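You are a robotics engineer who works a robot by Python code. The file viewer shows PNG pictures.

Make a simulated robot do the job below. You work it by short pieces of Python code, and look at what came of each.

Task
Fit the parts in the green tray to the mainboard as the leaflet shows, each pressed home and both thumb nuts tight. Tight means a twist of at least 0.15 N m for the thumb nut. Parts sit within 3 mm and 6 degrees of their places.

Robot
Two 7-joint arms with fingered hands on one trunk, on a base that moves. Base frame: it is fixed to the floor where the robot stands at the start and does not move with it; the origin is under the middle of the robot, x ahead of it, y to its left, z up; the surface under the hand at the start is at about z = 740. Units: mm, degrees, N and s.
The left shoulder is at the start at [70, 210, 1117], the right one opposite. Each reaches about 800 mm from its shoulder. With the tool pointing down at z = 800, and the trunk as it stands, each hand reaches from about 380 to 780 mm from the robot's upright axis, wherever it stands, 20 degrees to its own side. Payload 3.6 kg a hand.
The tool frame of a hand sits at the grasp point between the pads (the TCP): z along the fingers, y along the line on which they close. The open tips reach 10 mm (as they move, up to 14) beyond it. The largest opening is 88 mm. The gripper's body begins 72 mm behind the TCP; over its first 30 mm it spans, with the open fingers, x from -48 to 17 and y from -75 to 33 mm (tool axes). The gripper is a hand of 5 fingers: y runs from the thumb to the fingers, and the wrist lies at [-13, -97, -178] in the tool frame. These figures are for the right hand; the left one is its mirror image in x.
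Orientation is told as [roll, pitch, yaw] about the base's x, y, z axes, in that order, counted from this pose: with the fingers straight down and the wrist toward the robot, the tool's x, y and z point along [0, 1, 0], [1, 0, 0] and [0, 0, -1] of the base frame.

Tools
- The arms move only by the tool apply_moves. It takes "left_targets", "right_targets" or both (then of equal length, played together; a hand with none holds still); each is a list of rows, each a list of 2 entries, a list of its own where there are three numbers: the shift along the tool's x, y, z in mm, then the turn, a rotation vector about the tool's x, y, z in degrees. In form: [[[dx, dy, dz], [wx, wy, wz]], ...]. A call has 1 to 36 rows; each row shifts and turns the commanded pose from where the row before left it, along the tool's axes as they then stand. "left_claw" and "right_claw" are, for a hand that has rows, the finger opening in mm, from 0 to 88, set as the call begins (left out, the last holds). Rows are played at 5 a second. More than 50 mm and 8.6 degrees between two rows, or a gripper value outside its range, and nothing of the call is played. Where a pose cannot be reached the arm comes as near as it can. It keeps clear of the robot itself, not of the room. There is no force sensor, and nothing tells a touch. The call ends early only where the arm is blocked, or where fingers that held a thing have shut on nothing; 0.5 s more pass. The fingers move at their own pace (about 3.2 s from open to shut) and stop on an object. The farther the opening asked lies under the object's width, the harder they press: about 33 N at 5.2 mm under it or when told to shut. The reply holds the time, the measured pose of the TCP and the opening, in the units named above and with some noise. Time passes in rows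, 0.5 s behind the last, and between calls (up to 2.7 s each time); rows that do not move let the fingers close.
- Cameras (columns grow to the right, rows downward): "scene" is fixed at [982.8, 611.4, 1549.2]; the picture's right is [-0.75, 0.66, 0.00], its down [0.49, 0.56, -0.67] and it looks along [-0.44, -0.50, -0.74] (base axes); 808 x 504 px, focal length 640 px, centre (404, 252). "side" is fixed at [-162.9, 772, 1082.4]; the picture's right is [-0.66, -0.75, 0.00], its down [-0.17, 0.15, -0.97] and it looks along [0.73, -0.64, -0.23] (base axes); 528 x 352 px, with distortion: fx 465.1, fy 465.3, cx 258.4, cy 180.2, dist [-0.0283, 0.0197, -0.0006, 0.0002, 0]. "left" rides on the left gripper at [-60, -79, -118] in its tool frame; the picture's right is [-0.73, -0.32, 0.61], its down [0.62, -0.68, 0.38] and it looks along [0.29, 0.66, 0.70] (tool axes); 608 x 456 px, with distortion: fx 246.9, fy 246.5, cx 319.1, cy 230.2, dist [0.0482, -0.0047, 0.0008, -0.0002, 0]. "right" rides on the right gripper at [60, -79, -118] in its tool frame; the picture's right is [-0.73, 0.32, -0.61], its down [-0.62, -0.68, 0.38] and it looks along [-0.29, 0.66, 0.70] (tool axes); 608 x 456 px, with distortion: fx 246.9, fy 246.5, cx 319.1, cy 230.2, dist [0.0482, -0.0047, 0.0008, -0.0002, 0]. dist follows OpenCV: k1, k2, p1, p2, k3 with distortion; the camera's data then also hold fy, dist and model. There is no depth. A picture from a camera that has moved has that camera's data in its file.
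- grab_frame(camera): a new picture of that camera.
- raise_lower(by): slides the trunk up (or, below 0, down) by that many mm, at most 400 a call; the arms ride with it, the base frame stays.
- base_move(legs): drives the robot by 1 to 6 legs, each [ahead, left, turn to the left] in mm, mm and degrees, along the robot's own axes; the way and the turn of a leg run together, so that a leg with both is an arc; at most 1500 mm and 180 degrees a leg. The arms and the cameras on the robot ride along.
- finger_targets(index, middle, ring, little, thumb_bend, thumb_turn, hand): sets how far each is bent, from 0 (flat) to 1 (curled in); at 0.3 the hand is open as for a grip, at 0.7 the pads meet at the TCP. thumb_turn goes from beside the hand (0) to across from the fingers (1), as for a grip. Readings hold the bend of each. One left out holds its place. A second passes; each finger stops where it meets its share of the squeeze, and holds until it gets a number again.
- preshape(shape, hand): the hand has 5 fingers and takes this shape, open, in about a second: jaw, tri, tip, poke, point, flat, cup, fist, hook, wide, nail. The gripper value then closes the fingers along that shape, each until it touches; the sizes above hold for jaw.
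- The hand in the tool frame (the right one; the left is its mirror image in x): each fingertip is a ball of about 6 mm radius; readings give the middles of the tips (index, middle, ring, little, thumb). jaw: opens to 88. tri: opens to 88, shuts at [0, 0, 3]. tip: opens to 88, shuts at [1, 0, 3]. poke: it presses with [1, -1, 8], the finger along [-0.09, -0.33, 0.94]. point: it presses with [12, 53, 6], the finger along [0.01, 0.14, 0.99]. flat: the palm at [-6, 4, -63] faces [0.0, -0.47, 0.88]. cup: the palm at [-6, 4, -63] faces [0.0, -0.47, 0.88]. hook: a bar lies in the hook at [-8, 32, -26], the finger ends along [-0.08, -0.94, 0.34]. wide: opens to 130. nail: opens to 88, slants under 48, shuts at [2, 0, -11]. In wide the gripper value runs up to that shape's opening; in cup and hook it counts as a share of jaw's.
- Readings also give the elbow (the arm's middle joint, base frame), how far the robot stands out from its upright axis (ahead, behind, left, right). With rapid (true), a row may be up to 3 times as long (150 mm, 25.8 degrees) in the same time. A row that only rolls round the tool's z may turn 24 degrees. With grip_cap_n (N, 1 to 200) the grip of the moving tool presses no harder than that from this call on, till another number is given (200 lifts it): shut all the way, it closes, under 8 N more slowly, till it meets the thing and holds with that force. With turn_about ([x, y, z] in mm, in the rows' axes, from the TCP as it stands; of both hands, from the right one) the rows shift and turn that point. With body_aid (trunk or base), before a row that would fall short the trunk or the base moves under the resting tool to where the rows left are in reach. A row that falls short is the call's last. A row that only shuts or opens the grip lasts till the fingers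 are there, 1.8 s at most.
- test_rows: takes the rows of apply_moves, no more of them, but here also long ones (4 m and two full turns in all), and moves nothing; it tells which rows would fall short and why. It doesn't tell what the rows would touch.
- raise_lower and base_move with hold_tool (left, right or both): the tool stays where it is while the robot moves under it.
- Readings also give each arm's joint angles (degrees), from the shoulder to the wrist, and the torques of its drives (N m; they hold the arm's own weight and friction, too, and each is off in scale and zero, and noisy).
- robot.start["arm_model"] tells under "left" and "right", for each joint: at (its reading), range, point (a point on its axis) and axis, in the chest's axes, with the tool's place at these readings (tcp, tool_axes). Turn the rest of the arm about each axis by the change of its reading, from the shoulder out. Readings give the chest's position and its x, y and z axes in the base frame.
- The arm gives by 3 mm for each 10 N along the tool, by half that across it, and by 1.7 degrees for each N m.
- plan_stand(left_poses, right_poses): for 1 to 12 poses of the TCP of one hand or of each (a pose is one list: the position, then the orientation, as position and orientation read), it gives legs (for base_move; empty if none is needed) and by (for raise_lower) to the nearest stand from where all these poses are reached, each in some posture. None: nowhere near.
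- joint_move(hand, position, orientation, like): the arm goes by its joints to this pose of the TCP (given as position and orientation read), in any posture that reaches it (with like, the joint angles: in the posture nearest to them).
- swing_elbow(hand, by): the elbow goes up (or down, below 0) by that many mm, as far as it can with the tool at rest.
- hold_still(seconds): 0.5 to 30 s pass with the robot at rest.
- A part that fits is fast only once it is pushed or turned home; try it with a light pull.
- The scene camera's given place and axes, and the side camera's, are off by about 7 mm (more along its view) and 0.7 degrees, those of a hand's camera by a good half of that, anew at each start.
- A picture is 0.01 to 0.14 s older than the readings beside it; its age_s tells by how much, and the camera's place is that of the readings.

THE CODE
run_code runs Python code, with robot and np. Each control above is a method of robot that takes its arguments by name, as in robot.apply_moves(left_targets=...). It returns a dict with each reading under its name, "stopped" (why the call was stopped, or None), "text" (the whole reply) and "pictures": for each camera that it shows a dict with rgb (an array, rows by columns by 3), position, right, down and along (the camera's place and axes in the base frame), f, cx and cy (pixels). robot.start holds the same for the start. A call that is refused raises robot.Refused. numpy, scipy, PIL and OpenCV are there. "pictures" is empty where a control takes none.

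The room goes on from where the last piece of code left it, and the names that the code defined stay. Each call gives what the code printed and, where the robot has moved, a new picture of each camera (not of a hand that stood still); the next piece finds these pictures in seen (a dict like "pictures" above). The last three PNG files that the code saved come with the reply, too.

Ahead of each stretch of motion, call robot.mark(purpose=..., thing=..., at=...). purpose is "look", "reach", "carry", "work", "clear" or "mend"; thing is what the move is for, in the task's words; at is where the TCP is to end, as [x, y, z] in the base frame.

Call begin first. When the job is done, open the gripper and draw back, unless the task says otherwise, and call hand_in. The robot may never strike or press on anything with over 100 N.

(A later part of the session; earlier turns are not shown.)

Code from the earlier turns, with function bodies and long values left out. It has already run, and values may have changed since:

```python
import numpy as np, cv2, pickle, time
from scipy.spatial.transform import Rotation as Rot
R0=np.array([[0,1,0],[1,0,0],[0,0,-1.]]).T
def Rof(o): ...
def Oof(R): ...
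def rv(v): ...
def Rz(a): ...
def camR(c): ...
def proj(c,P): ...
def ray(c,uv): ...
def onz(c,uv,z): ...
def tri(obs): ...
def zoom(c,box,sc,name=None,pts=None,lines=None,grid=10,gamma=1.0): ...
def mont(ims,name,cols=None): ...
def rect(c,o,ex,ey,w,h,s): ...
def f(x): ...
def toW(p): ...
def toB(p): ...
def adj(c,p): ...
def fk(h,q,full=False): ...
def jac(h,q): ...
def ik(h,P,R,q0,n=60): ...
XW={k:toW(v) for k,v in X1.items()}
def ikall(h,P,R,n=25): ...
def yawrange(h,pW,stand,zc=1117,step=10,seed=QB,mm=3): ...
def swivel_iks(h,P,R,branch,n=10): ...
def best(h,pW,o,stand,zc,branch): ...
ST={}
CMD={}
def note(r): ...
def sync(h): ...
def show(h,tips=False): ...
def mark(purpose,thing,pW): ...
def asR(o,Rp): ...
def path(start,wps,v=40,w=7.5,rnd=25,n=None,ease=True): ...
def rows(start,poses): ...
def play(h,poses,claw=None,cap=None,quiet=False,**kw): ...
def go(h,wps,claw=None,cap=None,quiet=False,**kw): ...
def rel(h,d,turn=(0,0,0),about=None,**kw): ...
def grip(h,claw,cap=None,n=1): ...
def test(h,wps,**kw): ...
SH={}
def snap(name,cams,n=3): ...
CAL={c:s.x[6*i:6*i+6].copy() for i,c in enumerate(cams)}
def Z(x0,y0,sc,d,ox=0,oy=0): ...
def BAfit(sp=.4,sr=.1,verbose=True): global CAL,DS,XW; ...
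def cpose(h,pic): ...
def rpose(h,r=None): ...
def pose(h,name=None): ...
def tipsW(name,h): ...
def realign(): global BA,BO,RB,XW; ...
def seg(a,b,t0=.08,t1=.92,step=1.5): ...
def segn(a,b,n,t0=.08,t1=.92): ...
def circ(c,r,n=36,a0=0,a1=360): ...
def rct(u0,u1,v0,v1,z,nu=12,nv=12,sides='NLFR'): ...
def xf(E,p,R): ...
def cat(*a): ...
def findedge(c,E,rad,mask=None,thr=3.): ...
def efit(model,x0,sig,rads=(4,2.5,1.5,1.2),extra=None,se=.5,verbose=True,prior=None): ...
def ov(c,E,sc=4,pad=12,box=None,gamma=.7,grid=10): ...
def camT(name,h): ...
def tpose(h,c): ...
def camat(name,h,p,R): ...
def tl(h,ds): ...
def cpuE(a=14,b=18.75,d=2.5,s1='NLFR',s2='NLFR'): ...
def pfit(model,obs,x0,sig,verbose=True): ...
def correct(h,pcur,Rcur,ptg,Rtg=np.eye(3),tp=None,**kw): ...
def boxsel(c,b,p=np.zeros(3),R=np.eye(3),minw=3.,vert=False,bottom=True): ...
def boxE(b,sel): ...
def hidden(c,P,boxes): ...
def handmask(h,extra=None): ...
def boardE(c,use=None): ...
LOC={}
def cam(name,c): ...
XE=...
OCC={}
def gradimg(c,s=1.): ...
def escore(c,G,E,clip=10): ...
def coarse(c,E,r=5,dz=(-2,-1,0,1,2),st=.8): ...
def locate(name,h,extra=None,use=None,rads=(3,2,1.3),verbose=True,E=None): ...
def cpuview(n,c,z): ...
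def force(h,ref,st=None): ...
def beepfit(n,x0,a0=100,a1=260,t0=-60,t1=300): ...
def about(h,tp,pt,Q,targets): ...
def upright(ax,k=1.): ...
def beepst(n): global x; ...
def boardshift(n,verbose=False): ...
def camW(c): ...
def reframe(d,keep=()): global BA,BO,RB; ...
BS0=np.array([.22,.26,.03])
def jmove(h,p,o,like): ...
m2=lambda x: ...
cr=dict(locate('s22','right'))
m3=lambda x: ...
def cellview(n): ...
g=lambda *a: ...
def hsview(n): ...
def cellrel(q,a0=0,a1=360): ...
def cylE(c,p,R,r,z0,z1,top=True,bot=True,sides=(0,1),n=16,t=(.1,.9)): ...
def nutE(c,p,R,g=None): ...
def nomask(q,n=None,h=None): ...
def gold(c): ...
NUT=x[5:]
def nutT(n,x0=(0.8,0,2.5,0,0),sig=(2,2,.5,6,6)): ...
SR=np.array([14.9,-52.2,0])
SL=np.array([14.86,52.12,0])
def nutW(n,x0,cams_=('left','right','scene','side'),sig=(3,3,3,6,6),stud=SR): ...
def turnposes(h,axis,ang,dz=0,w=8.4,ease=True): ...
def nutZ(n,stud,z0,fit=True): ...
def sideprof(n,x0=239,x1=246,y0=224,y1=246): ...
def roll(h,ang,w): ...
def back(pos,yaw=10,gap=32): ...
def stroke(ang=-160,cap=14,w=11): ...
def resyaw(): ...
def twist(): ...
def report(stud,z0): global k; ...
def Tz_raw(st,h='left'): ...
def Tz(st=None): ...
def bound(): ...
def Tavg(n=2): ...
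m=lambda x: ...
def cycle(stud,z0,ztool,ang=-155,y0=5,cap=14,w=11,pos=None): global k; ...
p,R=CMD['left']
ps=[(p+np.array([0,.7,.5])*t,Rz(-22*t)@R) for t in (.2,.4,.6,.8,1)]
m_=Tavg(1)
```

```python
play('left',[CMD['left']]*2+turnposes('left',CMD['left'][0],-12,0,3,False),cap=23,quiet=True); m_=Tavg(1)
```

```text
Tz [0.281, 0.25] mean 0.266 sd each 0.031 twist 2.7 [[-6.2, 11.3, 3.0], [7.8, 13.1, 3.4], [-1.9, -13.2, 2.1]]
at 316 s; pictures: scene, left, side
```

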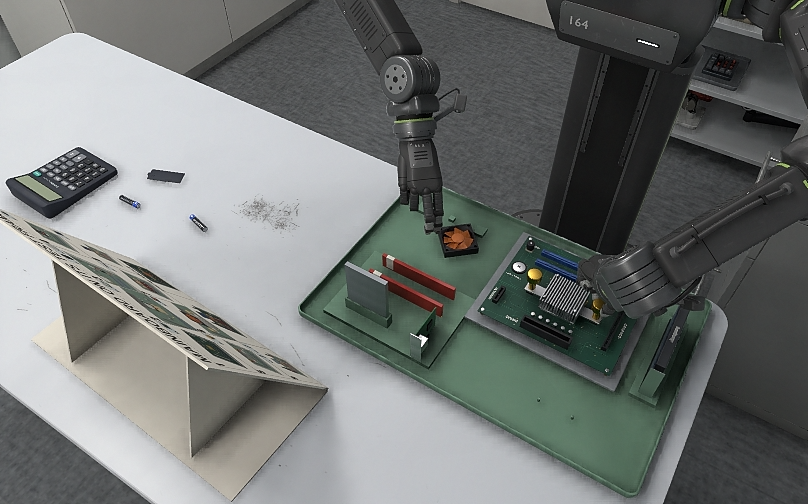

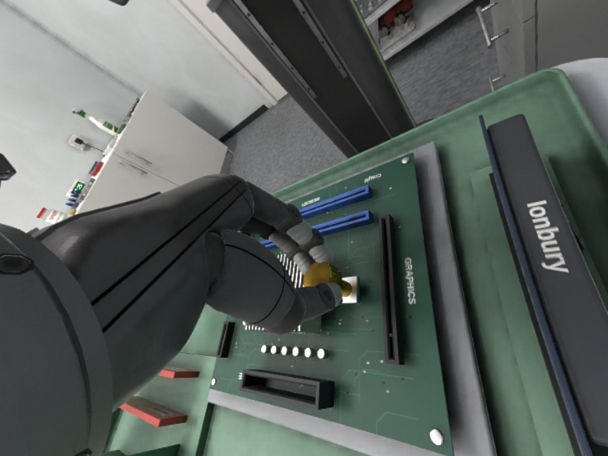

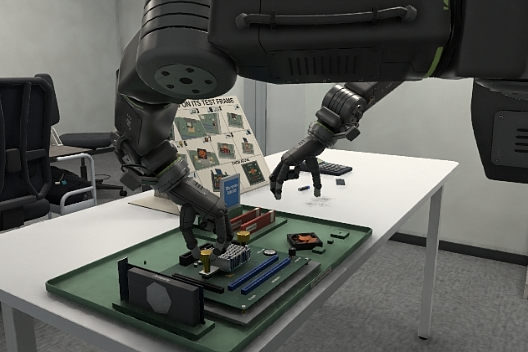

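```python
p,R=CMD['left']; mark('clear','thumb nut',[0,190,850])
play('left',[(p,R),(p,R)],claw=40,quiet=True)
go('left',[(p+[0,0,45],None),([0,190,850],[0,0,-60])],v=30,rnd=20)
OCC['nutL']=[4,26,41.4,63,794,807.5]
snap('s100',['left','right','scene','side'],4); bs=boardshift('s100',True)-BS0; print(bs)
cl=locate('s100','left'); c=locate('s100','right')
fc=np.mean([XW[k_] for k_ in ('f1','f2','f3','f4')],0)
def fanE(c,p,R,g=(30,15,24.3,3.1),sel=None):
    b=[-g[0],g[0],-g[0],g[0],-g[1],0]
    return xf(cat(boxE(b,sel),*[circ([a*g[2],d*g[2],0],g[3],10) for a in (1,-1) for d in (1,-1)]),p,R)
cs=[c,cam('s27','left'),cam('s13','right'),cam('s17','right'),cam('s100','scene')]
sels=[boxsel(q,[-30,30,-30,30,-15,0],fc,Rz(42.2)) for q in cs]
m=lambda x:[(q,fanE(q,x[:3],Rz(x[3]),x[4:],s)) for q,s in zip(cs,sels)]
xf_=efit(m,[*fc,42.2,30,14.5,24.3,3.1],[1,1,1,2,1,1,1,1],rads=(3,2,1.3)); FAN=xf_[4:]
for uv in [(100,245),(138,242),(142,268),(103,274),(124,338),(143,333),(146,347),(127,353)]: print(((onz(c,uv,750.5)-xf_[:3])@Rz(xf_[3]))[:2],end=' ')
mont([ov(*m(xf_)[0],3.5,box=(90,210,260,360)),ov(*m(xf_)[1],3),ov(cl,cl['E'],2.2,box=(270,0,560,260),grid=0)],'a.png',2)
```

```text
t=322.2 left p=[  0.6  189.65 849.19] o=[ -0.13  -0.31 -59.84] gap=40.0 stop=None meas-cmd=[ 0.6  -0.35 -0.81] drot=[-0.33 -0.04  0.16]
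   q [103.4, 75.4, -122.2, 104.8, 116.7, -40.8, -47.4] tau [9.21, -1.95, 5.7, -0.09, 0.24, 0.22, 0.03]
x [ 0.31  0.17 -0.19] 
  sd [0.07 0.08 0.04] [(492, 493, 0.2), (328, 349, 0.25)]
[ 0.09 -0.09 -0.22]
x [-0.48  0.34 -0.47  0.18  0.05 -0.23] 
  sd [0.5  0.31 0.33 0.07 0.08 0.05] [(401, 423, 0.2)]
  true tool [  0.53 189.71 849.66] [ -0.36  -0.47 -59.81] true-cmd [ 0.53 -0.29 -0.34] true-cam [-0.07  0.06  0.46] true-read [-0.52  1.09 -1.64]
x [ 0.27 -0.54  1.    0.06  0.06 -0.02] 
  sd [0.58 0.37 0.34 0.07 0.11 0.08] [(295, 433, 0.25)]
  true tool [   9.59 -245.41  836.41] [-0.18 -0.1  41.77] true-cmd [-0.41 -0.41  1.41] true-cam [ 1.09  0.73 -0.17] true-read [-1.06  0.49  1.71]
x [ -28.61 -205.48  757.91   42.53   28.95   13.63   24.29    2.43] 
  sd [0.05 0.04 0.07 0.08 0.04 0.14 0.05 0.05] [(145, 147, 0.59), (150, 151, 0.17), (135, 147, 0.23), (54, 127, 0.86), (76, 76, 0.26)]
[-17.54  57.19] [-3.84 43.91] [-16.97  30.14] [-31.   43.3] [-54.94   9.23] [-48.73   2.7 ] [-54.27  -3.97] [-60.6    2.41]
at 322 s; pictures: scene, left, side, a.png
```

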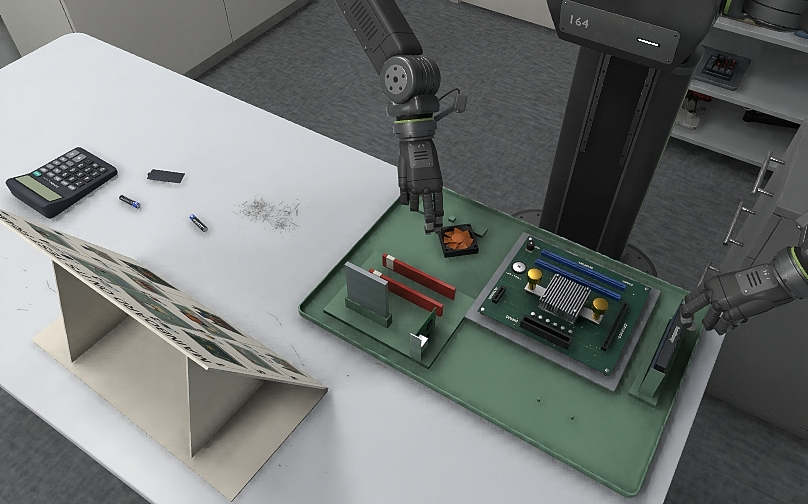

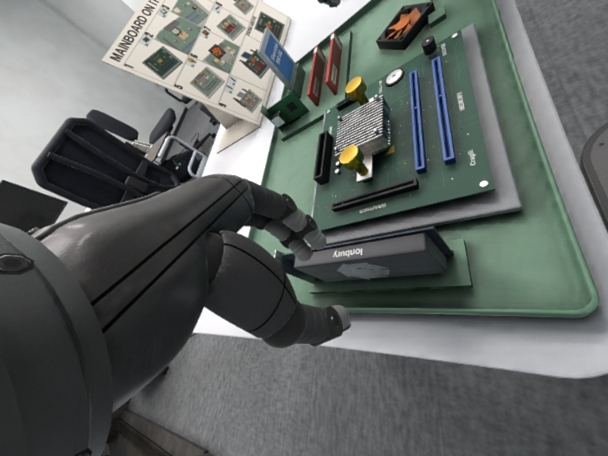

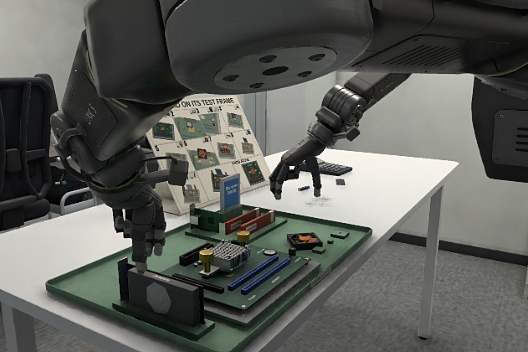

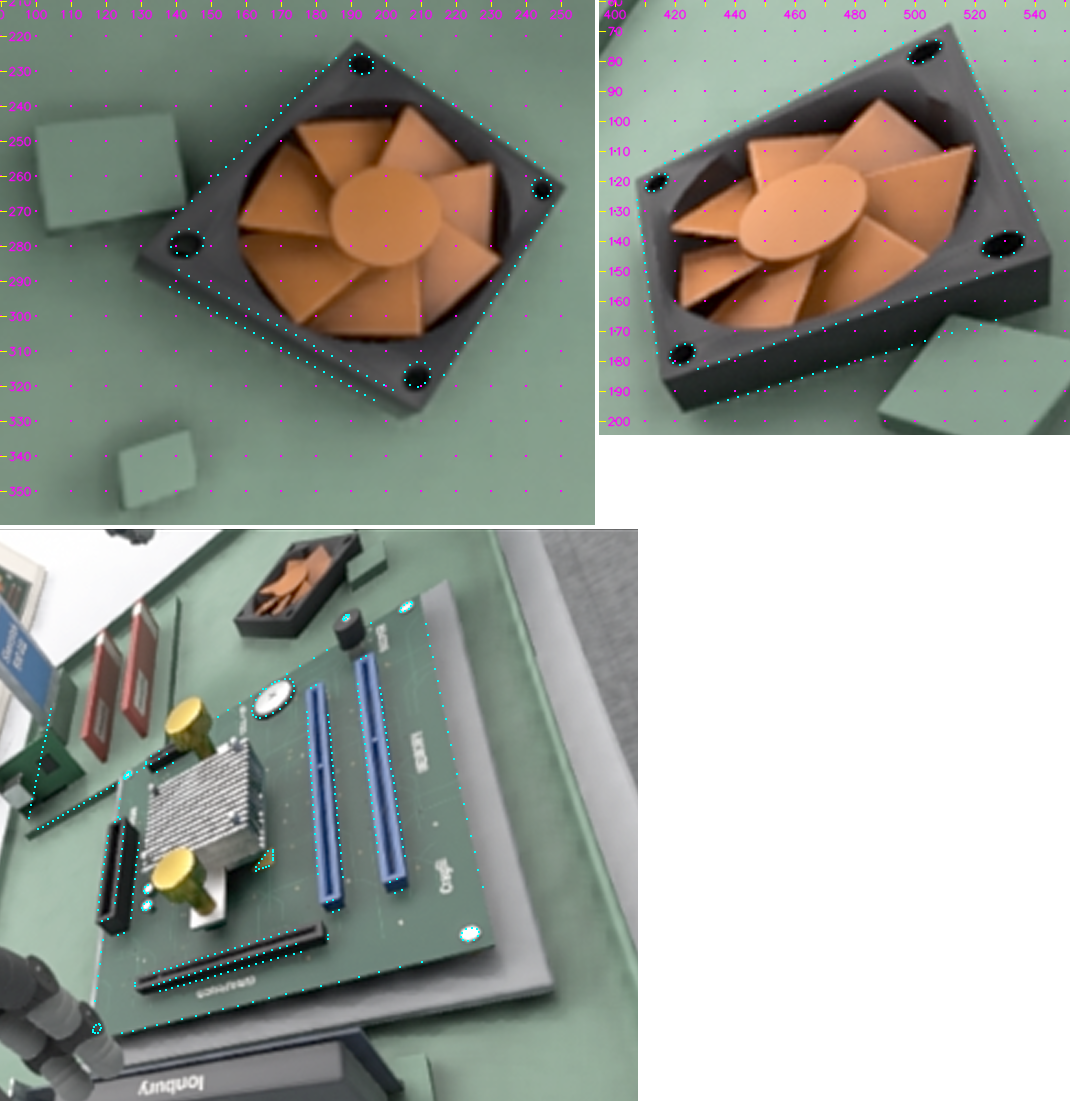

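```python
reframe([.07,-.07,-.22],keep=[n for n in SH if n[0]=='b' or int(n[1:])>=32])
fc=xf_[:3]; Rg=Rof([0,0,42.5]); tg=fc+Rz(42.5)@[1.5,0,0]
mark('reach','fan',[*tg[:2],756.3])
CMD['right']=tpose('right',c); CMD['right']=(CMD['right'][0]-[0,0,.5],CMD['right'][1])
go('right',[([*tg[:2],805],Rg),([*tg[:2],778],Rg)],v=20,rnd=15); show('right',True)
snap('s101',['right','scene','side','left'],3)
c=locate('s101','right'); p,R=tpose('right',c)
sel=boxsel(c,[-30,30,-30,30,-15,0],fc,Rz(42.2)); m=lambda x:[(c,fanE(c,x[:3],Rz(x[3]),FAN,sel))]
xq=efit(m,[*fc,42.5],[2,2,.2,2]); L=[ov(*m(xq)[0],4)]
pins=np.array([[14.87+a*24.3,d*24.3,796.3] for a in (1,-1) for d in (1,-1)])
for n in ('s47','s74','s46'):
    q=cam(n,'left'); uv=proj(q,pins); L.append(zoom(q,(*(uv.min(0)-14),*(uv.max(0)+14)),3.6,pts=np.vstack([uv,proj(q,pins-[0,0,4])]),gamma=.8))
mont(L,'a.png',2)
```

```text
t=324.0 right p=[ -27.12 -204.64  777.3 ] o=[-0.16  0.19 42.55] gap=71.5 stop=None meas-cmd=[ 0.38 -0.18 -0.7 ] drot=[-0.25  0.03  0.05]
   q [87.9, 45.4, -120.6, 119.4, -144.1, 37.5, -120.3] tau [16.47, -0.3, 7.2, 0.45, -0.62, -0.29, 0.16]
t=324.0 right p=[ -27.12 -204.64  777.3 ] o=[-0.16  0.19 42.55] gap=71.5 stop=None meas-cmd=[ 0.38 -0.18 -0.7 ] drot=[-0.25  0.03  0.05]
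   q [87.9, 45.4, -120.6, 119.4, -144.1, 37.5, -120.3] tau [16.47, -0.3, 7.2, 0.45, -0.62, -0.29, 0.16]
   tips [[8.6, 41.1, 4.1], [-7.0, 40.4, 3.0], [-21.0, -5.6, -47.1], [-29.7, -7.6, -51.8], [-0.4, -42.1, 3.7]] bend [0.38, 0.38, 0.95, 0.96, 0.38, 0.98]
x [-1.3  -1.4   0.21 -0.09  0.28  0.16] 
  sd [0.43 0.24 0.32 0.07 0.1  0.06] [(268, 451, 0.2)]
  true tool [ -27.4  -203.34  777.25] [-0.28  0.04 42.28] true-cmd [ 0.11  1.13 -0.75] true-cam [-0.27  1.31 -0.05] true-read [-2.91  1.16  1.35]
x [ -28.54 -205.79  758.09   42.31] 
  sd [0.1  0.07 0.18 0.18] [(86, 172, 0.11)]
at 324 s; pictures: scene, right, side, a.png
```

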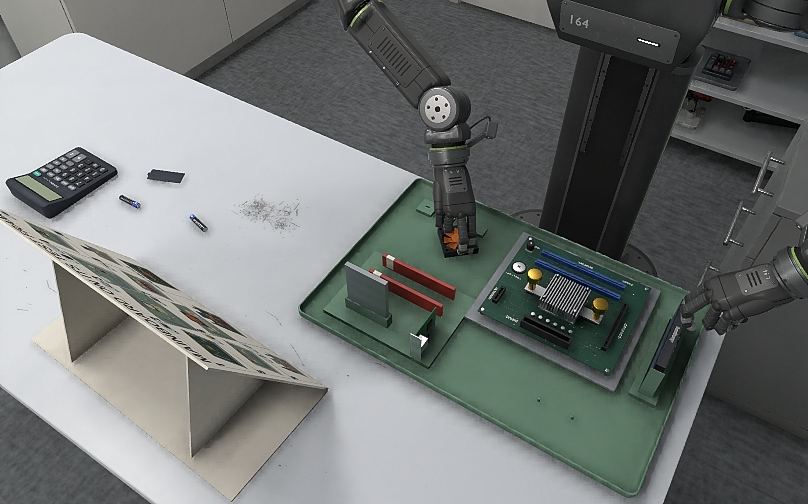

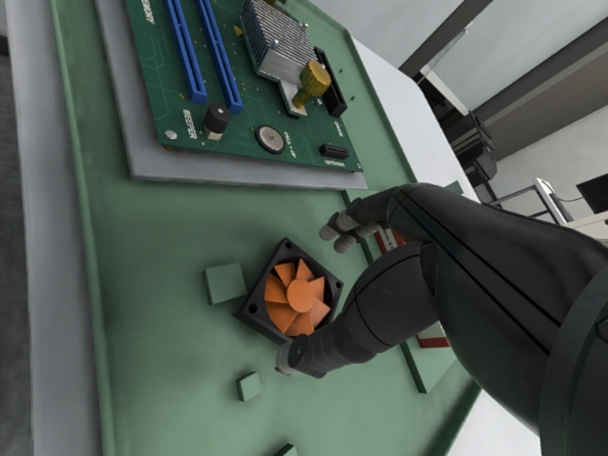

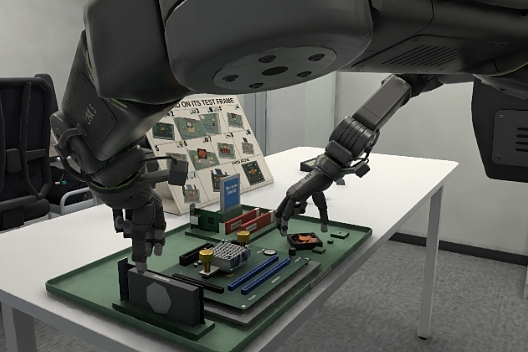

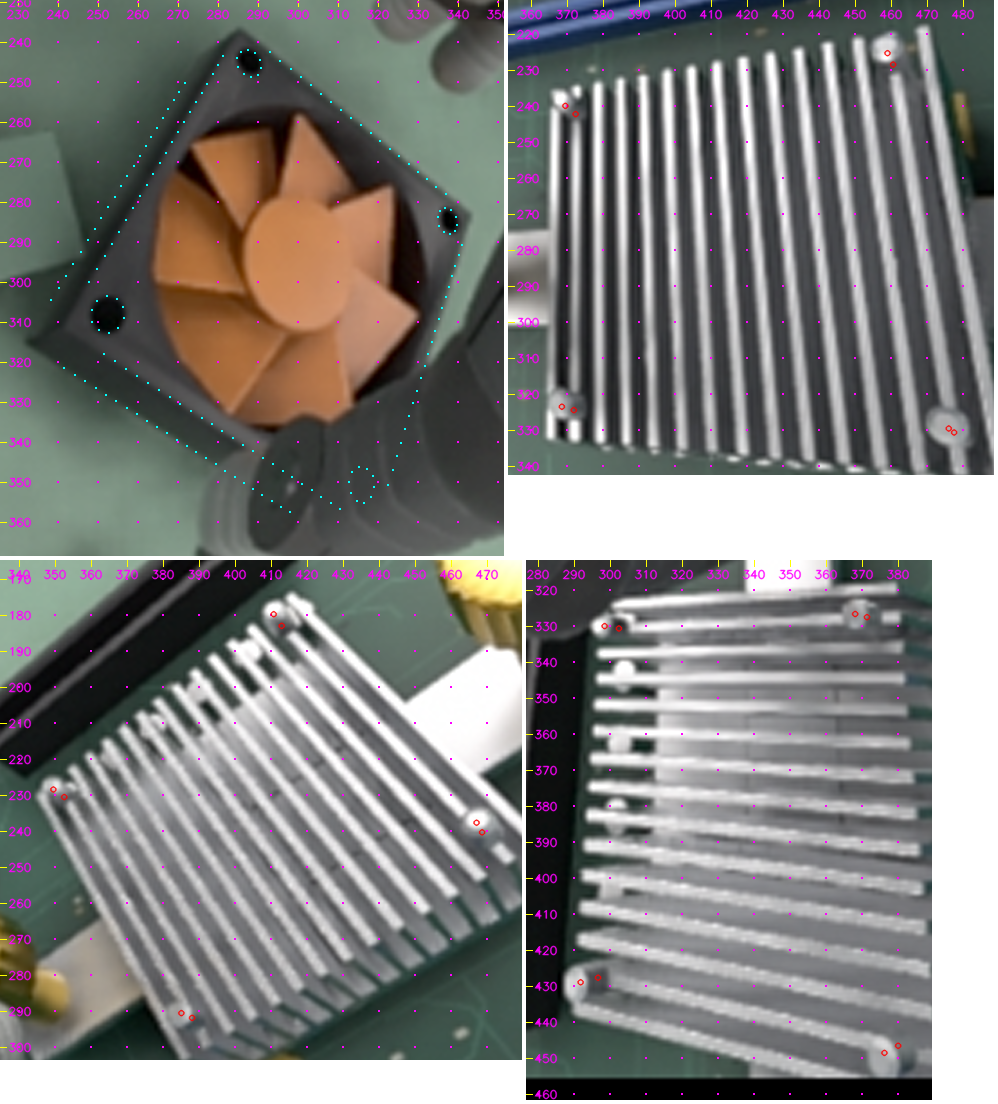

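```python
p,R=CMD['right']; ref=dict(ST)
play('right',[(p+[0,dv,-dz],R) for dv,dz in ((-.9,4),(-1.4,11),(-1.4,17.5),(-1.4,20.7))]); print(force('right',ref))
grip('right',0,18)
def fanT(n,x0):
    ct=camT(n,'right'); ct['mask']=handmask('right'); ct['mask'][225:300,280:350]=False
    sel=boxsel(ct,[-29,29,-29,29,-13.6,0],np.array(x0[:3],float)); m=lambda x:[(ct,fanE(ct,x[:3],rv(x[3:]),FAN,sel))]
    x=efit(m,x0,[3,3,.7,3,3,3]); return x,ov(*m(x)[0],4)
snap('s102',['right'],2); x,o1=fanT('s102',[-1,0,1.5,0,0,0])
mark('carry','fan',[14.9,0,805])
p,R=CMD['right']; Rg=Rof([0,0,0])
ps=[(p+[0,0,4],R),(p+[0,0,13],R)]; ps+=path(ps[-1],[(p*[1,1,0]+[0,0,845],None),([15.5,-8,843],Rg),([15.5,-.5,817],Rg)],v=24,w=6,rnd=18)
play('right',ps); show('right',True)
snap('s103',['right','scene','side','left'],3)
x,o2=fanT('s103',x)
fanm=[[245,300],[305,220],[365,265],[335,350]]
c=locate('s103','right',[fanm]); p,R=tpose('right',c); Q=R@R0.T
x0=[*(p+Q@x[:3]),*Rot.from_matrix(Q@rv(x[3:])).as_rotvec(degrees=True)]; print(np.array(x0))
cl=locate('s103','left')
cs=[nomask(c),nomask(cl),cam('s103','side'),cam('s103','scene')]; sels=[boxsel(q,[-29,29,-29,29,-13.6,0],np.array(x0[:3])) for q in cs]
m=lambda x:[(q,fanE(q,x[:3],rv(x[3:]),FAN,s)) for q,s in zip(cs,sels)]
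xw=efit(lambda x:m(x)[:3],x0,[1,1,1,2,2,2],rads=(2,1.5,1.2))
mont([o1,o2]+[ov(*a,sc) for a,sc in zip(m(xw)[1:3],(4,6))],'a.png',2)
```

```text
t=325.1 right p=[ -26.19 -207.    756.97] o=[-0.13  0.19 42.53] gap=71.5 stop=None meas-cmd=[ 1.31 -1.14 -0.33] drot=[-0.22  0.05  0.03]
   q [84.4, 45.0, -120.3, 117.1, -147.3, 36.4, -119.6] tau [16.41, -1.37, 7.06, 1.22, -0.55, -0.28, 0.19]
[ 0.68 -0.86  0.37  0.08  0.02  0.05]
t=326.9 right p=[ -26.77 -206.75  756.66] o=[-0.04  0.27 42.48] gap=50.1 stop=None meas-cmd=[ 0.74 -0.89 -0.64] drot=[-0.21  0.18 -0.02]
   q [84.3, 44.9, -120.2, 117.0, -147.5, 36.4, -119.5] tau [16.62, -0.84, 6.38, 1.14, -0.44, -0.29, 0.27]
   tips [[7.8, 31.8, 4.2], [-7.5, 32.0, 2.1], [-20.6, -6.3, -51.2], [-29.3, -6.1, -55.9], [0.0, -33.5, 3.4]] bend [0.46, 0.46, 0.99, 1.0, 0.49, 0.99]
x [-0.32  0.59  2.12  0.57 -0.2  -0.07] 
  sd [0.3  0.18 0.51 0.58 0.46 0.29] [(86, 172, 0.14)]
t=330.9 right p=[ 15.54   0.41 814.98] o=[-0.2   0.31  0.26] gap=50.1 stop=None meas-cmd=[ 0.04  0.91 -2.02] drot=[-0.2   0.31  0.26]
   q [89.2, -1.9, -111.1, 91.6, -129.7, 75.3, -74.4] tau [19.85, -1.64, 7.65, -0.93, -0.95, 0.15, 0.15]
t=330.9 right p=[ 15.54   0.41 814.98] o=[-0.2   0.31  0.26] gap=50.1 stop=None meas-cmd=[ 0.04  0.91 -2.02] drot=[-0.2   0.31  0.26]
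   q [89.2, -1.9, -111.1, 91.6, -129.7, 75.3, -74.4] tau [19.85, -1.64, 7.65, -0.93, -0.95, 0.15, 0.15]
   tips [[7.3, 31.8, 4.0], [-7.9, 32.3, 2.7], [-21.3, -6.1, -54.8], [-30.3, -5.0, -58.6], [0.0, -33.5, 3.4]] bend [0.46, 0.46, 1.0, 1.0, 0.48, 1.0]
x [-0.79  0.69  2.59  1.35  0.23 -0.29] 
  sd [0.31 0.16 0.52 0.47 0.42 0.23] [(87, 173, 0.2)]
x [ 1.39  0.47 -0.02 -0.16  0.21  0.23] 
  sd [0.64 0.33 0.17 0.1  0.18 0.08] [(197, 443, 0.22)]
  true tool [ 15.44  -1.43 815.81] [-0.24  0.23 -0.08] true-cmd [-0.06 -0.93 -1.19] true-cam [-0.1  -1.83  0.83] true-read [-0.47 -2.35  1.31]
[ 14.66  -0.73 818.4    1.11   0.46  -0.37]
x [-1.51  0.7  -0.14  0.29  0.2  -0.08] 
  sd [0.52 0.35 0.37 0.08 0.09 0.05] [(390, 423, 0.22)]
  true tool [  0.49 190.15 849.47] [ -0.43  -0.42 -59.87] true-cmd [ 1.29  0.08 -0.53] true-cam [0.73 0.02 0.61] true-read [ 0.34  1.11 -1.63]
x [ 15.53  -1.03 817.42   0.06  -0.49  -0.11] 
  sd [0.11 0.11 0.14 0.2  0.19 0.17] [(114, 173, 0.38), (94, 108, 0.27), (70, 76, 0.51)]
at 331 s; pictures: scene, right, side, a.png
```

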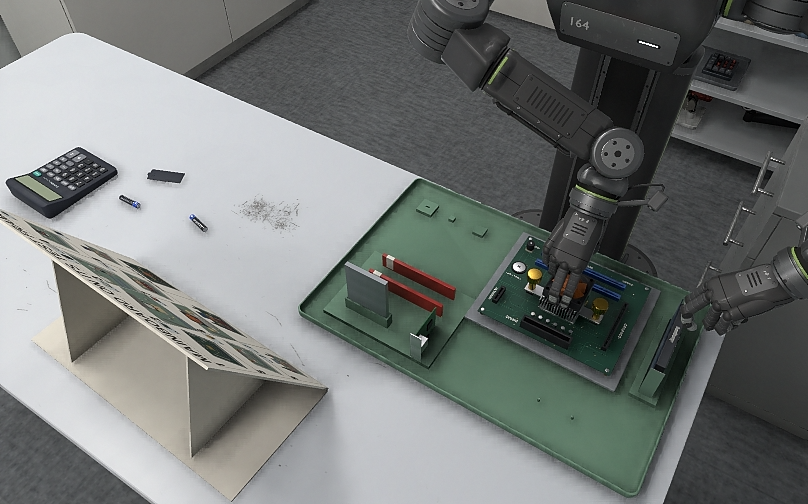

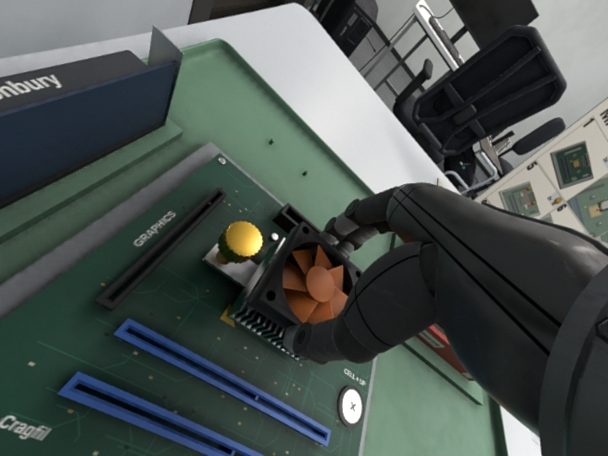

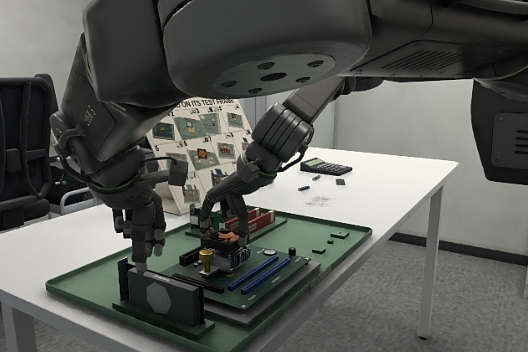

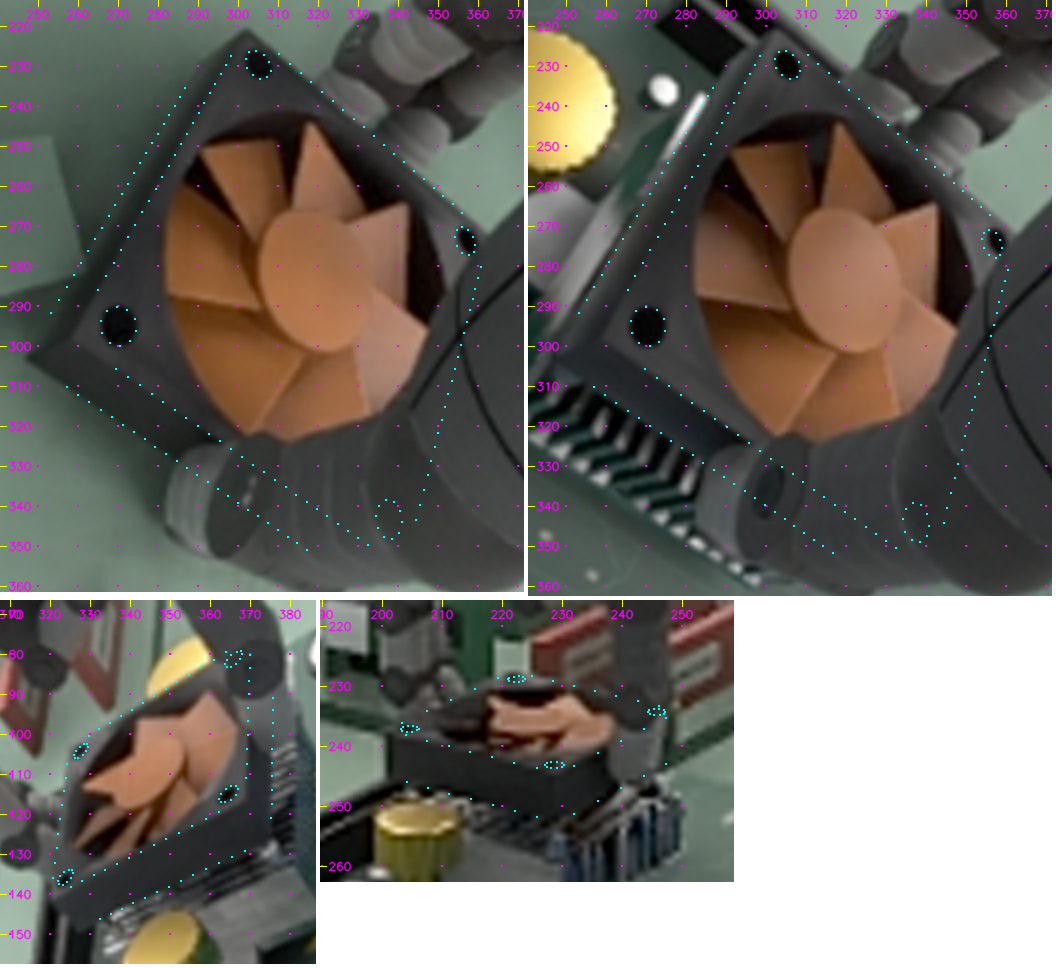

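```python
def fanW(n):
    global x,xw
    snap(n,['right','scene','side','left'],3); x,o2=fanT(n,x)
    c=locate(n,'right',[fanm],verbose=False); p,R=tpose('right',c); Q=R@R0.T
    x0=[*(p+Q@x[:3]),*Rot.from_matrix(Q@rv(x[3:])).as_rotvec(degrees=True)]; print('tool',p,'true-cmd',p-CMD['right'][0],'fan',np.array(x0),'F',force('right',ref))
    cs=[nomask(c),nomask(cl,n,'left'),cam(n,'side')]; sels=[boxsel(q,[-29,29,-29,29,-13.6,0],np.array(x0[:3])) for q in cs]
    m=lambda x:[(q,fanE(q,x[:3],rv(x[3:]),FAN,s)) for q,s in zip(cs,sels)]
    xw=efit(m,x0,[1,1,1,2,2,2],rads=(2,1.5,1.2))
    mont([ov(*a,sc) for a,sc in zip(m(xw),(3.3,4,6))],'a.png')
p,R=CMD['right']; ref=dict(ST)
play('right',[(p+[-.45,.95,-dz],R) for dz in (1.5,3.2,5,6.5,8,9.3)])
fanW('s104')
```

```text
t=332.3 right p=[ 15.42   1.41 808.59] o=[-0.04  0.18  0.34] gap=50.0 stop=None meas-cmd=[0.37 0.96 0.89] drot=[-0.04  0.18  0.34]
   q [85.4, -1.3, -108.8, 90.7, -133.1, 76.9, -76.2] tau [15.75, -0.76, 5.5, -0.97, -0.29, 0.06, 0.11]
x [-0.6   0.33  3.1   0.81 -0.06 -0.16] 
  sd [0.31 0.17 0.53 0.54 0.43 0.27] [(84, 173, 0.23)]
tool [ 15.27  -0.65 808.84] true-cmd [ 0.22 -1.1   1.14] fan [ 14.68  -0.32 811.94   0.78   0.09  -0.13] F [-0.68  0.05  8.14 -0.03 -0.02  0.  ]
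x [ 15.26  -0.54 811.08   0.69  -0.66   0.1 ] 
  sd [0.13 0.11 0.18 0.22 0.23 0.18] [(114, 173, 0.28), (82, 108, 0.42), (72, 76, 0.53)]
at 332 s; pictures: scene, right, side, a.png
```

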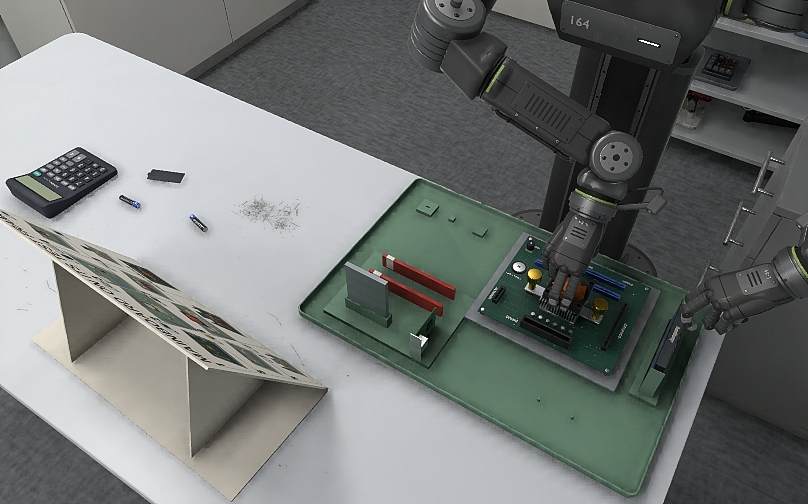

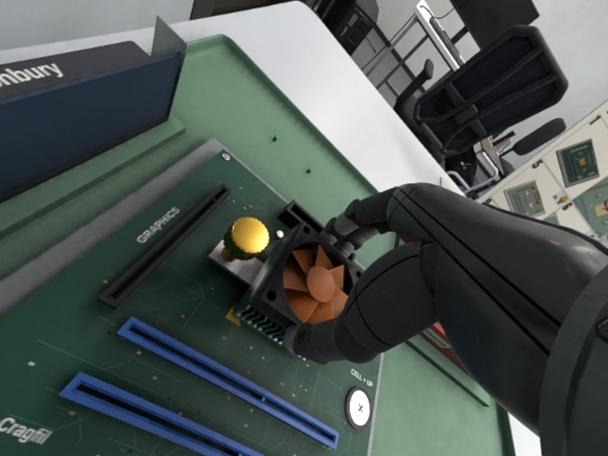

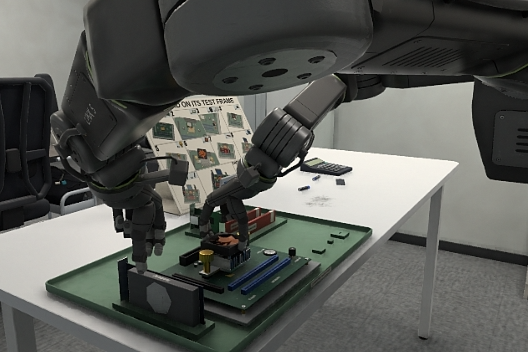

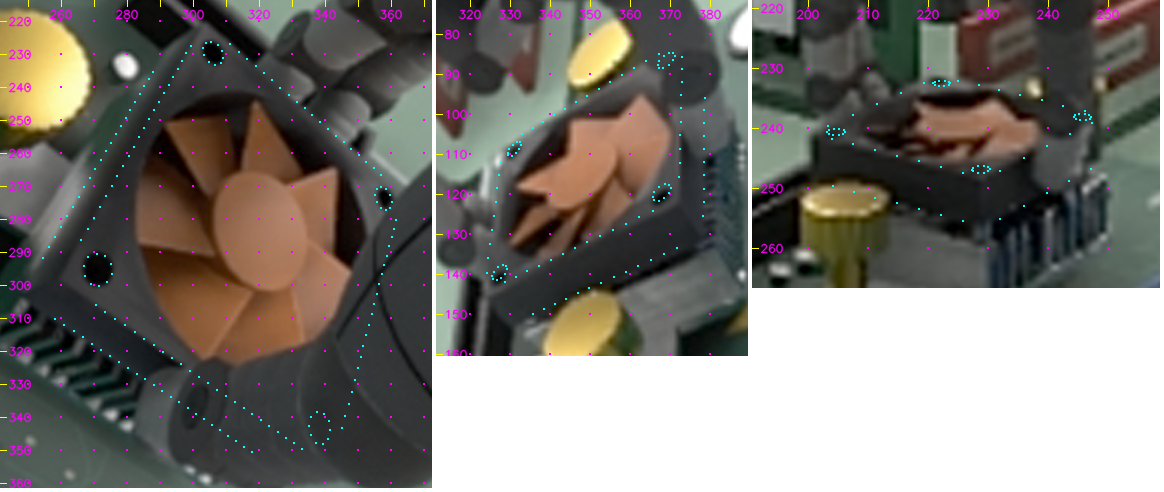

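```python
cs=[nomask(cam('s101','right')),nomask(cam('s100','left')),nomask(cam('s74','left')),nomask(cam('s47','left')),cam('s39','side'),nomask(cr,'s38','right')]
bb=[14.87-28.7,14.87+28.7,-28.7,28.7,770.4,792.4]
pins=np.array([[14.87+a*24.3,d*24.3,796.8] for a in (1,-1) for d in (1,-1)])
L=[]
for q,sc in zip([cs[0],cs[1],cs[4],cs[5]],(5,6,9,5)):
    E=cat(rct(*bb[:4],bb[5],14,14),rct(*bb[:4],bb[4],14,14),*[circ(p_,.01,1) for p_ in pins]); L.append(ov(q,E,sc,pad=8))
L+=[zoom(SH['s104']['left'],(318,100,388,160),7,gamma=.5),zoom(SH['s104']['side'],(196,228,254,276),9,gamma=.5)]
mont(L,'a.png',3)
```

```text
at 332 s; pictures: a.png
```

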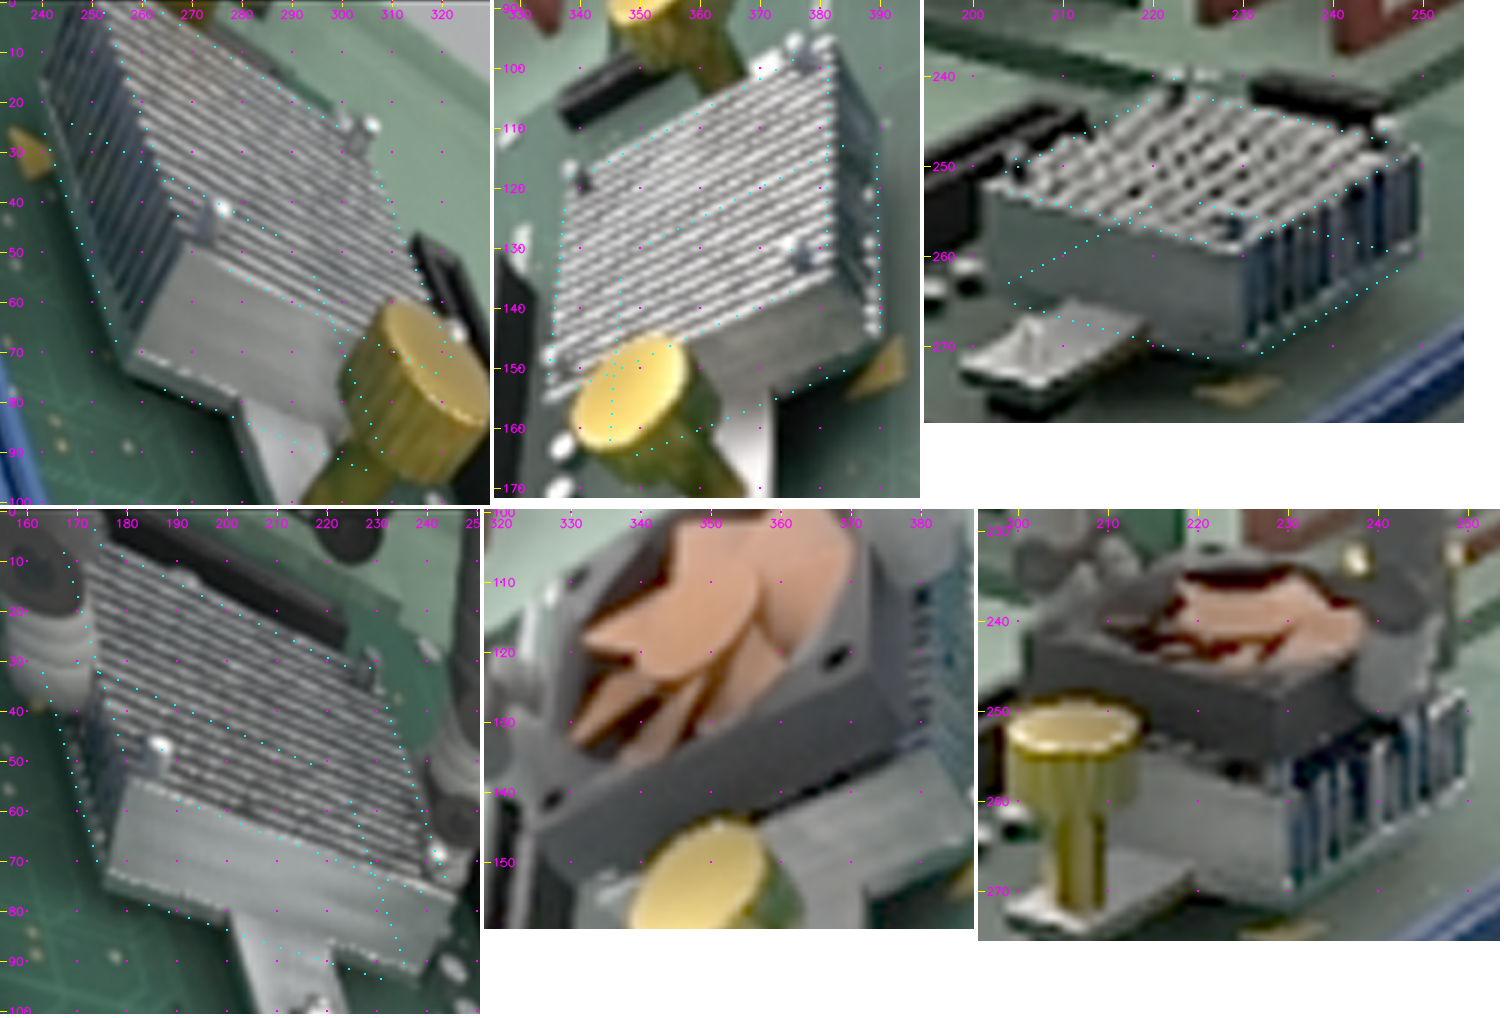

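```python
p,R=CMD['right']; mark('work','fan',p+[0,0,-9])
play('right',[(p+[-.1,dv,-dz],R) for dv,dz in ((.4,.6),(.7,1.6),(.6,2.8),(.5,4))])
fanW('s105'); show('right',True)
```

```text
t=333.3 right p=[ 16.42   1.99 807.88] o=[-0.08  0.08  0.27] gap=51.0 stop=None meas-cmd=[1.47 1.04 4.18] drot=[-0.08  0.08  0.27]
   q [85.2, -1.5, -108.8, 90.2, -133.2, 76.8, -76.3] tau [12.01, -1.85, 2.76, -0.51, 0.29, -0.48, 0.15]
x [-0.86 -0.13  3.7   0.76  0.05  0.  ] 
  sd [0.31 0.17 0.52 0.57 0.43 0.28] [(80, 173, 0.23)]
tool [ 15.56   2.56 808.45] true-cmd [0.61 1.61 4.75] fan [ 14.7    2.43 812.16   0.69   0.1   -0.08] F [-1.47 -2.74 18.19 -0.01  0.06  0.04]
x [ 14.78   2.42 812.19   0.02  -0.11  -0.17] 
  sd [0.11 0.1  0.15 0.2  0.21 0.16] [(108, 173, 0.24), (90, 108, 0.24), (74, 76, 0.44)]
t=333.3 right p=[ 16.42   1.99 807.88] o=[-0.08  0.08  0.27] gap=51.0 stop=None meas-cmd=[1.47 1.04 4.18] drot=[-0.08  0.08  0.27]
   q [85.2, -1.5, -108.8, 90.2, -133.2, 76.8, -76.3] tau [12.01, -1.85, 2.76, -0.51, 0.29, -0.48, 0.15]
   tips [[7.3, 31.8, 4.0], [-7.9, 32.3, 2.7], [-21.3, -6.1, -54.8], [-30.3, -5.0, -58.6], [-0.8, -33.1, 2.5]] bend [0.46, 0.47, 1.0, 1.0, 0.48, 1.0]
at 333 s; pictures: scene, side, a.png
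```

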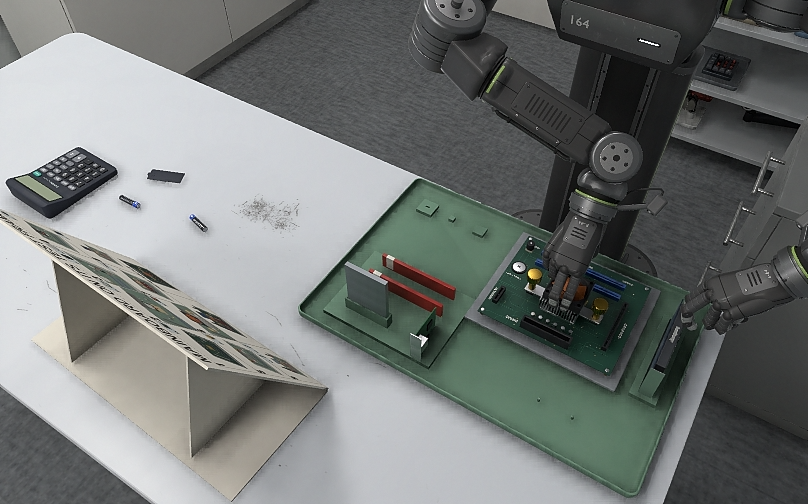

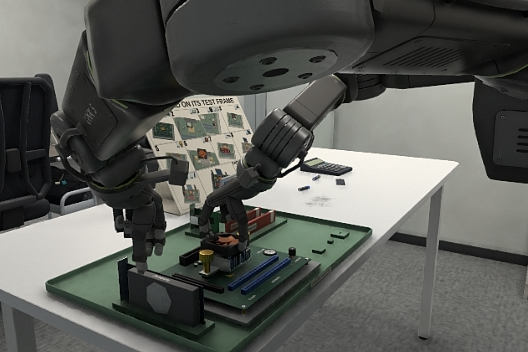

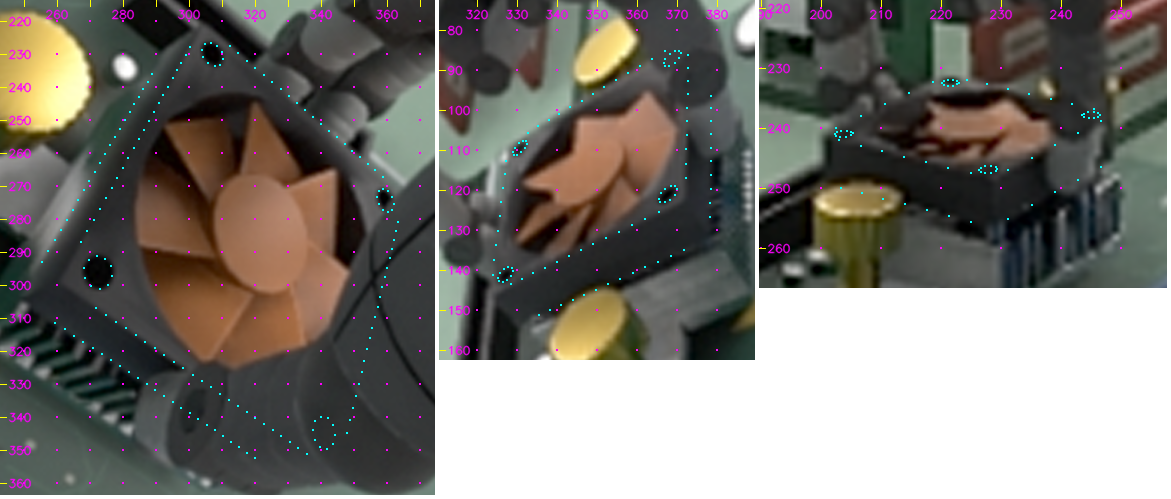

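```python
lib11=r'''
def quality(c,E):
    q,n,w=findedge(c,E,1.5); e=((proj(c,E[:,0])-q)*n).sum(1); return float(np.nansum(w*np.exp(-.5*(e/.4)**2)))
def locate(name,h,extra=None,use=None,rads=(2.5,1.7,1.3),verbose=True,E=None):
    c0=camW(adj(SH[name][h],CAL[h])); c0['mask']=handmask(h,extra)
    if E is None:
        E=boardE(c0,use)
        for k,f in CE.items():
            e=f(c0); E=cat(E,e[~hidden(c0,e[:,0],[b for kk,b in OCC.items() if kk!=k])])
    E=E[((E[:,0]-c0['position'])@c0['along'])>.5*np.linalg.norm(E[:,0]-c0['position'],axis=1)]
    G=gradimg(c0); a=np.arange(-4.8,4.81,.8)
    cand=sorted(((escore(c0,G,E+np.array([(u,v,z),[0,0,0]])),(u,v,z)) for u in a for v in a for z in (-2,-1,0,1,2)),reverse=True); st=[]
    for s_,d in cand:
        if all(np.linalg.norm(np.array(d)-e)>2.2 for e in st): st.append(np.array(d))
        if len(st)==5: break
    res=[]
    for d in st:
        x=efit(lambda x:[(adj(c0,x),E)],[*(-d@camR(c0)),0,0,0],[2,2,2,.3,.3,.3],rads=rads,verbose=False,prior=np.zeros(6)); res.append((quality(adj(c0,x),E),x))
    res.sort(key=lambda r:-r[0]); x=res[0][1]; c=adj(c0,x); LOC[name,h]=c; c['E']=E; p,R=tpose(h,c)
    if verbose:
        print(name,h,'true tool',p,Oof(R),'true-cmd',p-SH[name]['cmd'][h][0],'true-cam',p-pose(h,name)[0],'true-read',p-rpose(h,SH[name]['st'])[0])
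        print('   alt',[(round(q),round(float(np.linalg.norm(tpose(h,adj(c0,y))[0]-p)),1)) for q,y in res])
    return c
'''
open('lib11.py','w').write(lib11); exec(lib11)
CE={'nutL':lambda c:cylE(c,SL+[0,0,807.5],np.eye(3),NUT[0],-NUT[1],-.4,n=20,sides=()),'nutR':lambda c:cylE(c,SR+[0,0,807.5],np.eye(3),NUT[0],-NUT[1],-.4,n=20,sides=())}
XE['cellE']=circ([-18.5,-88.2,767.5],9.95,24)
for n in ('s103','s104','s105'): c=locate(n,'right',[fanm])
mont([ov(c,c['E'],2.6,box=(20,140,420,456),grid=0)],'a.png')
```

```text
s103 right true tool [ 15.37   1.2  816.02] [-0.28  0.18 -0.06] true-cmd [-0.13  1.7  -0.98] true-cam [-0.17  0.79  1.04] true-read [-0.54  0.28  1.52]
   alt [(170, 0.0), (168, 0.1), (117, 2.5), (112, 1.7), (99, 3.6)]
s104 right true tool [ 15.24   2.02 809.16] [-0.16  0.15  0.02] true-cmd [0.19 1.57 1.46] true-cam [-0.18  0.61  0.58] true-read [-1.68  1.19  0.46]
   alt [(169, 0.0), (169, 0.0), (118, 3.2), (107, 3.2), (103, 3.5)]
s105 right true tool [ 15.55   2.6  808.43] [-0.14  0.03 -0.09] true-cmd [0.6  1.65 4.73] true-cam [-0.87  0.61  0.55] true-read [ 0.64  1.9  -0.57]
   alt [(174, 0.0), (174, 0.0), (116, 3.0), (113, 1.8), (103, 3.5)]
at 333 s; pictures: a.png
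```

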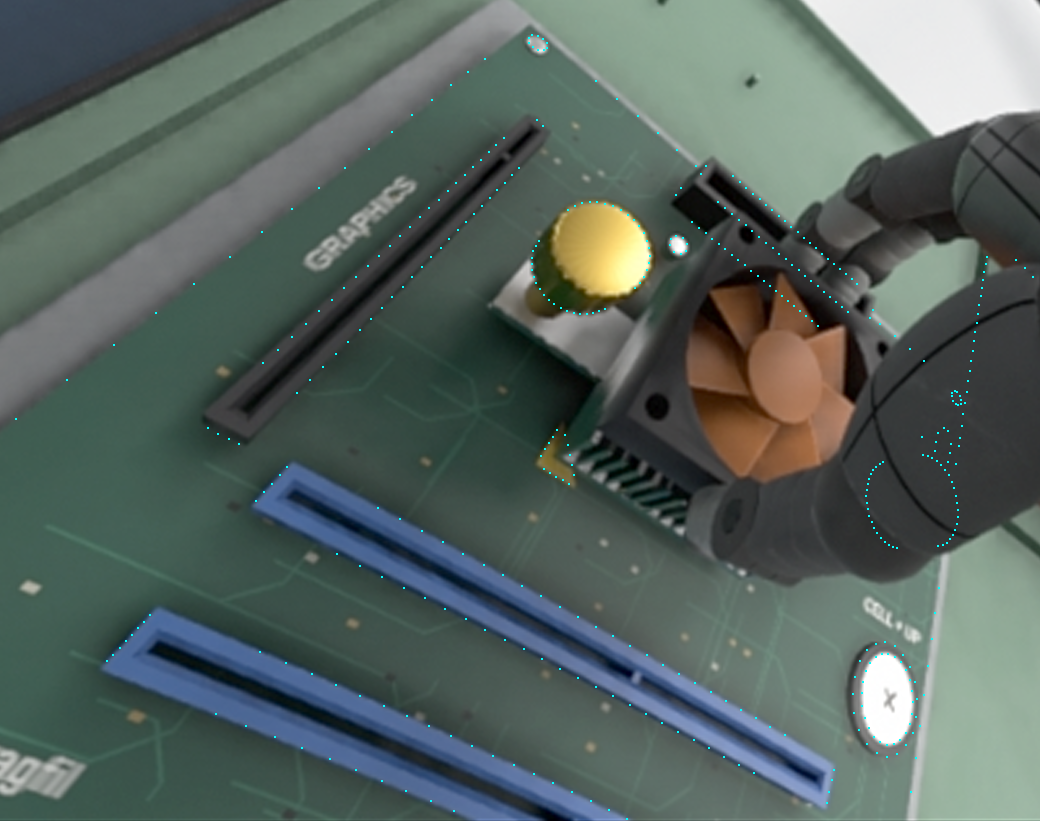

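```python
p,R=CMD['right']; mark('mend','fan',p+[.2,-2.55,0])
play('right',[(p+np.array(d),R) for d in ((0,0,3.5),(0,-.5,6.5),(.2,-2.2,6.8),(.2,-2.55,5.5),(.2,-2.55,4),(.2,-2.55,2.5),(.2,-2.55,1))])
fanW('s106')
```

```text
t=335.0 right p=[ 14.24  -1.07 803.68] o=[-0.04  0.27  0.25] gap=51.1 stop=None meas-cmd=[-0.91  0.53 -1.02] drot=[-0.04  0.27  0.25]
   q [86.5, -1.5, -110.7, 90.8, -132.2, 75.5, -74.9] tau [18.37, -1.39, 6.31, -0.88, -0.72, 0.14, 0.15]
x [-1.46  0.86  3.6   2.34  0.18  0.4 ] 
  sd [0.29 0.16 0.51 0.51 0.43 0.24] [(91, 173, 0.28)]
tool [ 15.49  -0.22 804.62] true-cmd [ 0.34  1.38 -0.08] fan [ 14.04   0.65 808.22   2.17   0.32   0.37] F [-0.63 -0.02  4.06 -0.01  0.03  0.02]
x [ 14.46   0.07 807.7    0.09   0.12   0.04] 
  sd [0.11 0.11 0.15 0.2  0.18 0.15] [(118, 173, 0.26), (93, 108, 0.31), (71, 76, 0.35)]
at 335 s; pictures: scene, right, side, a.png
```

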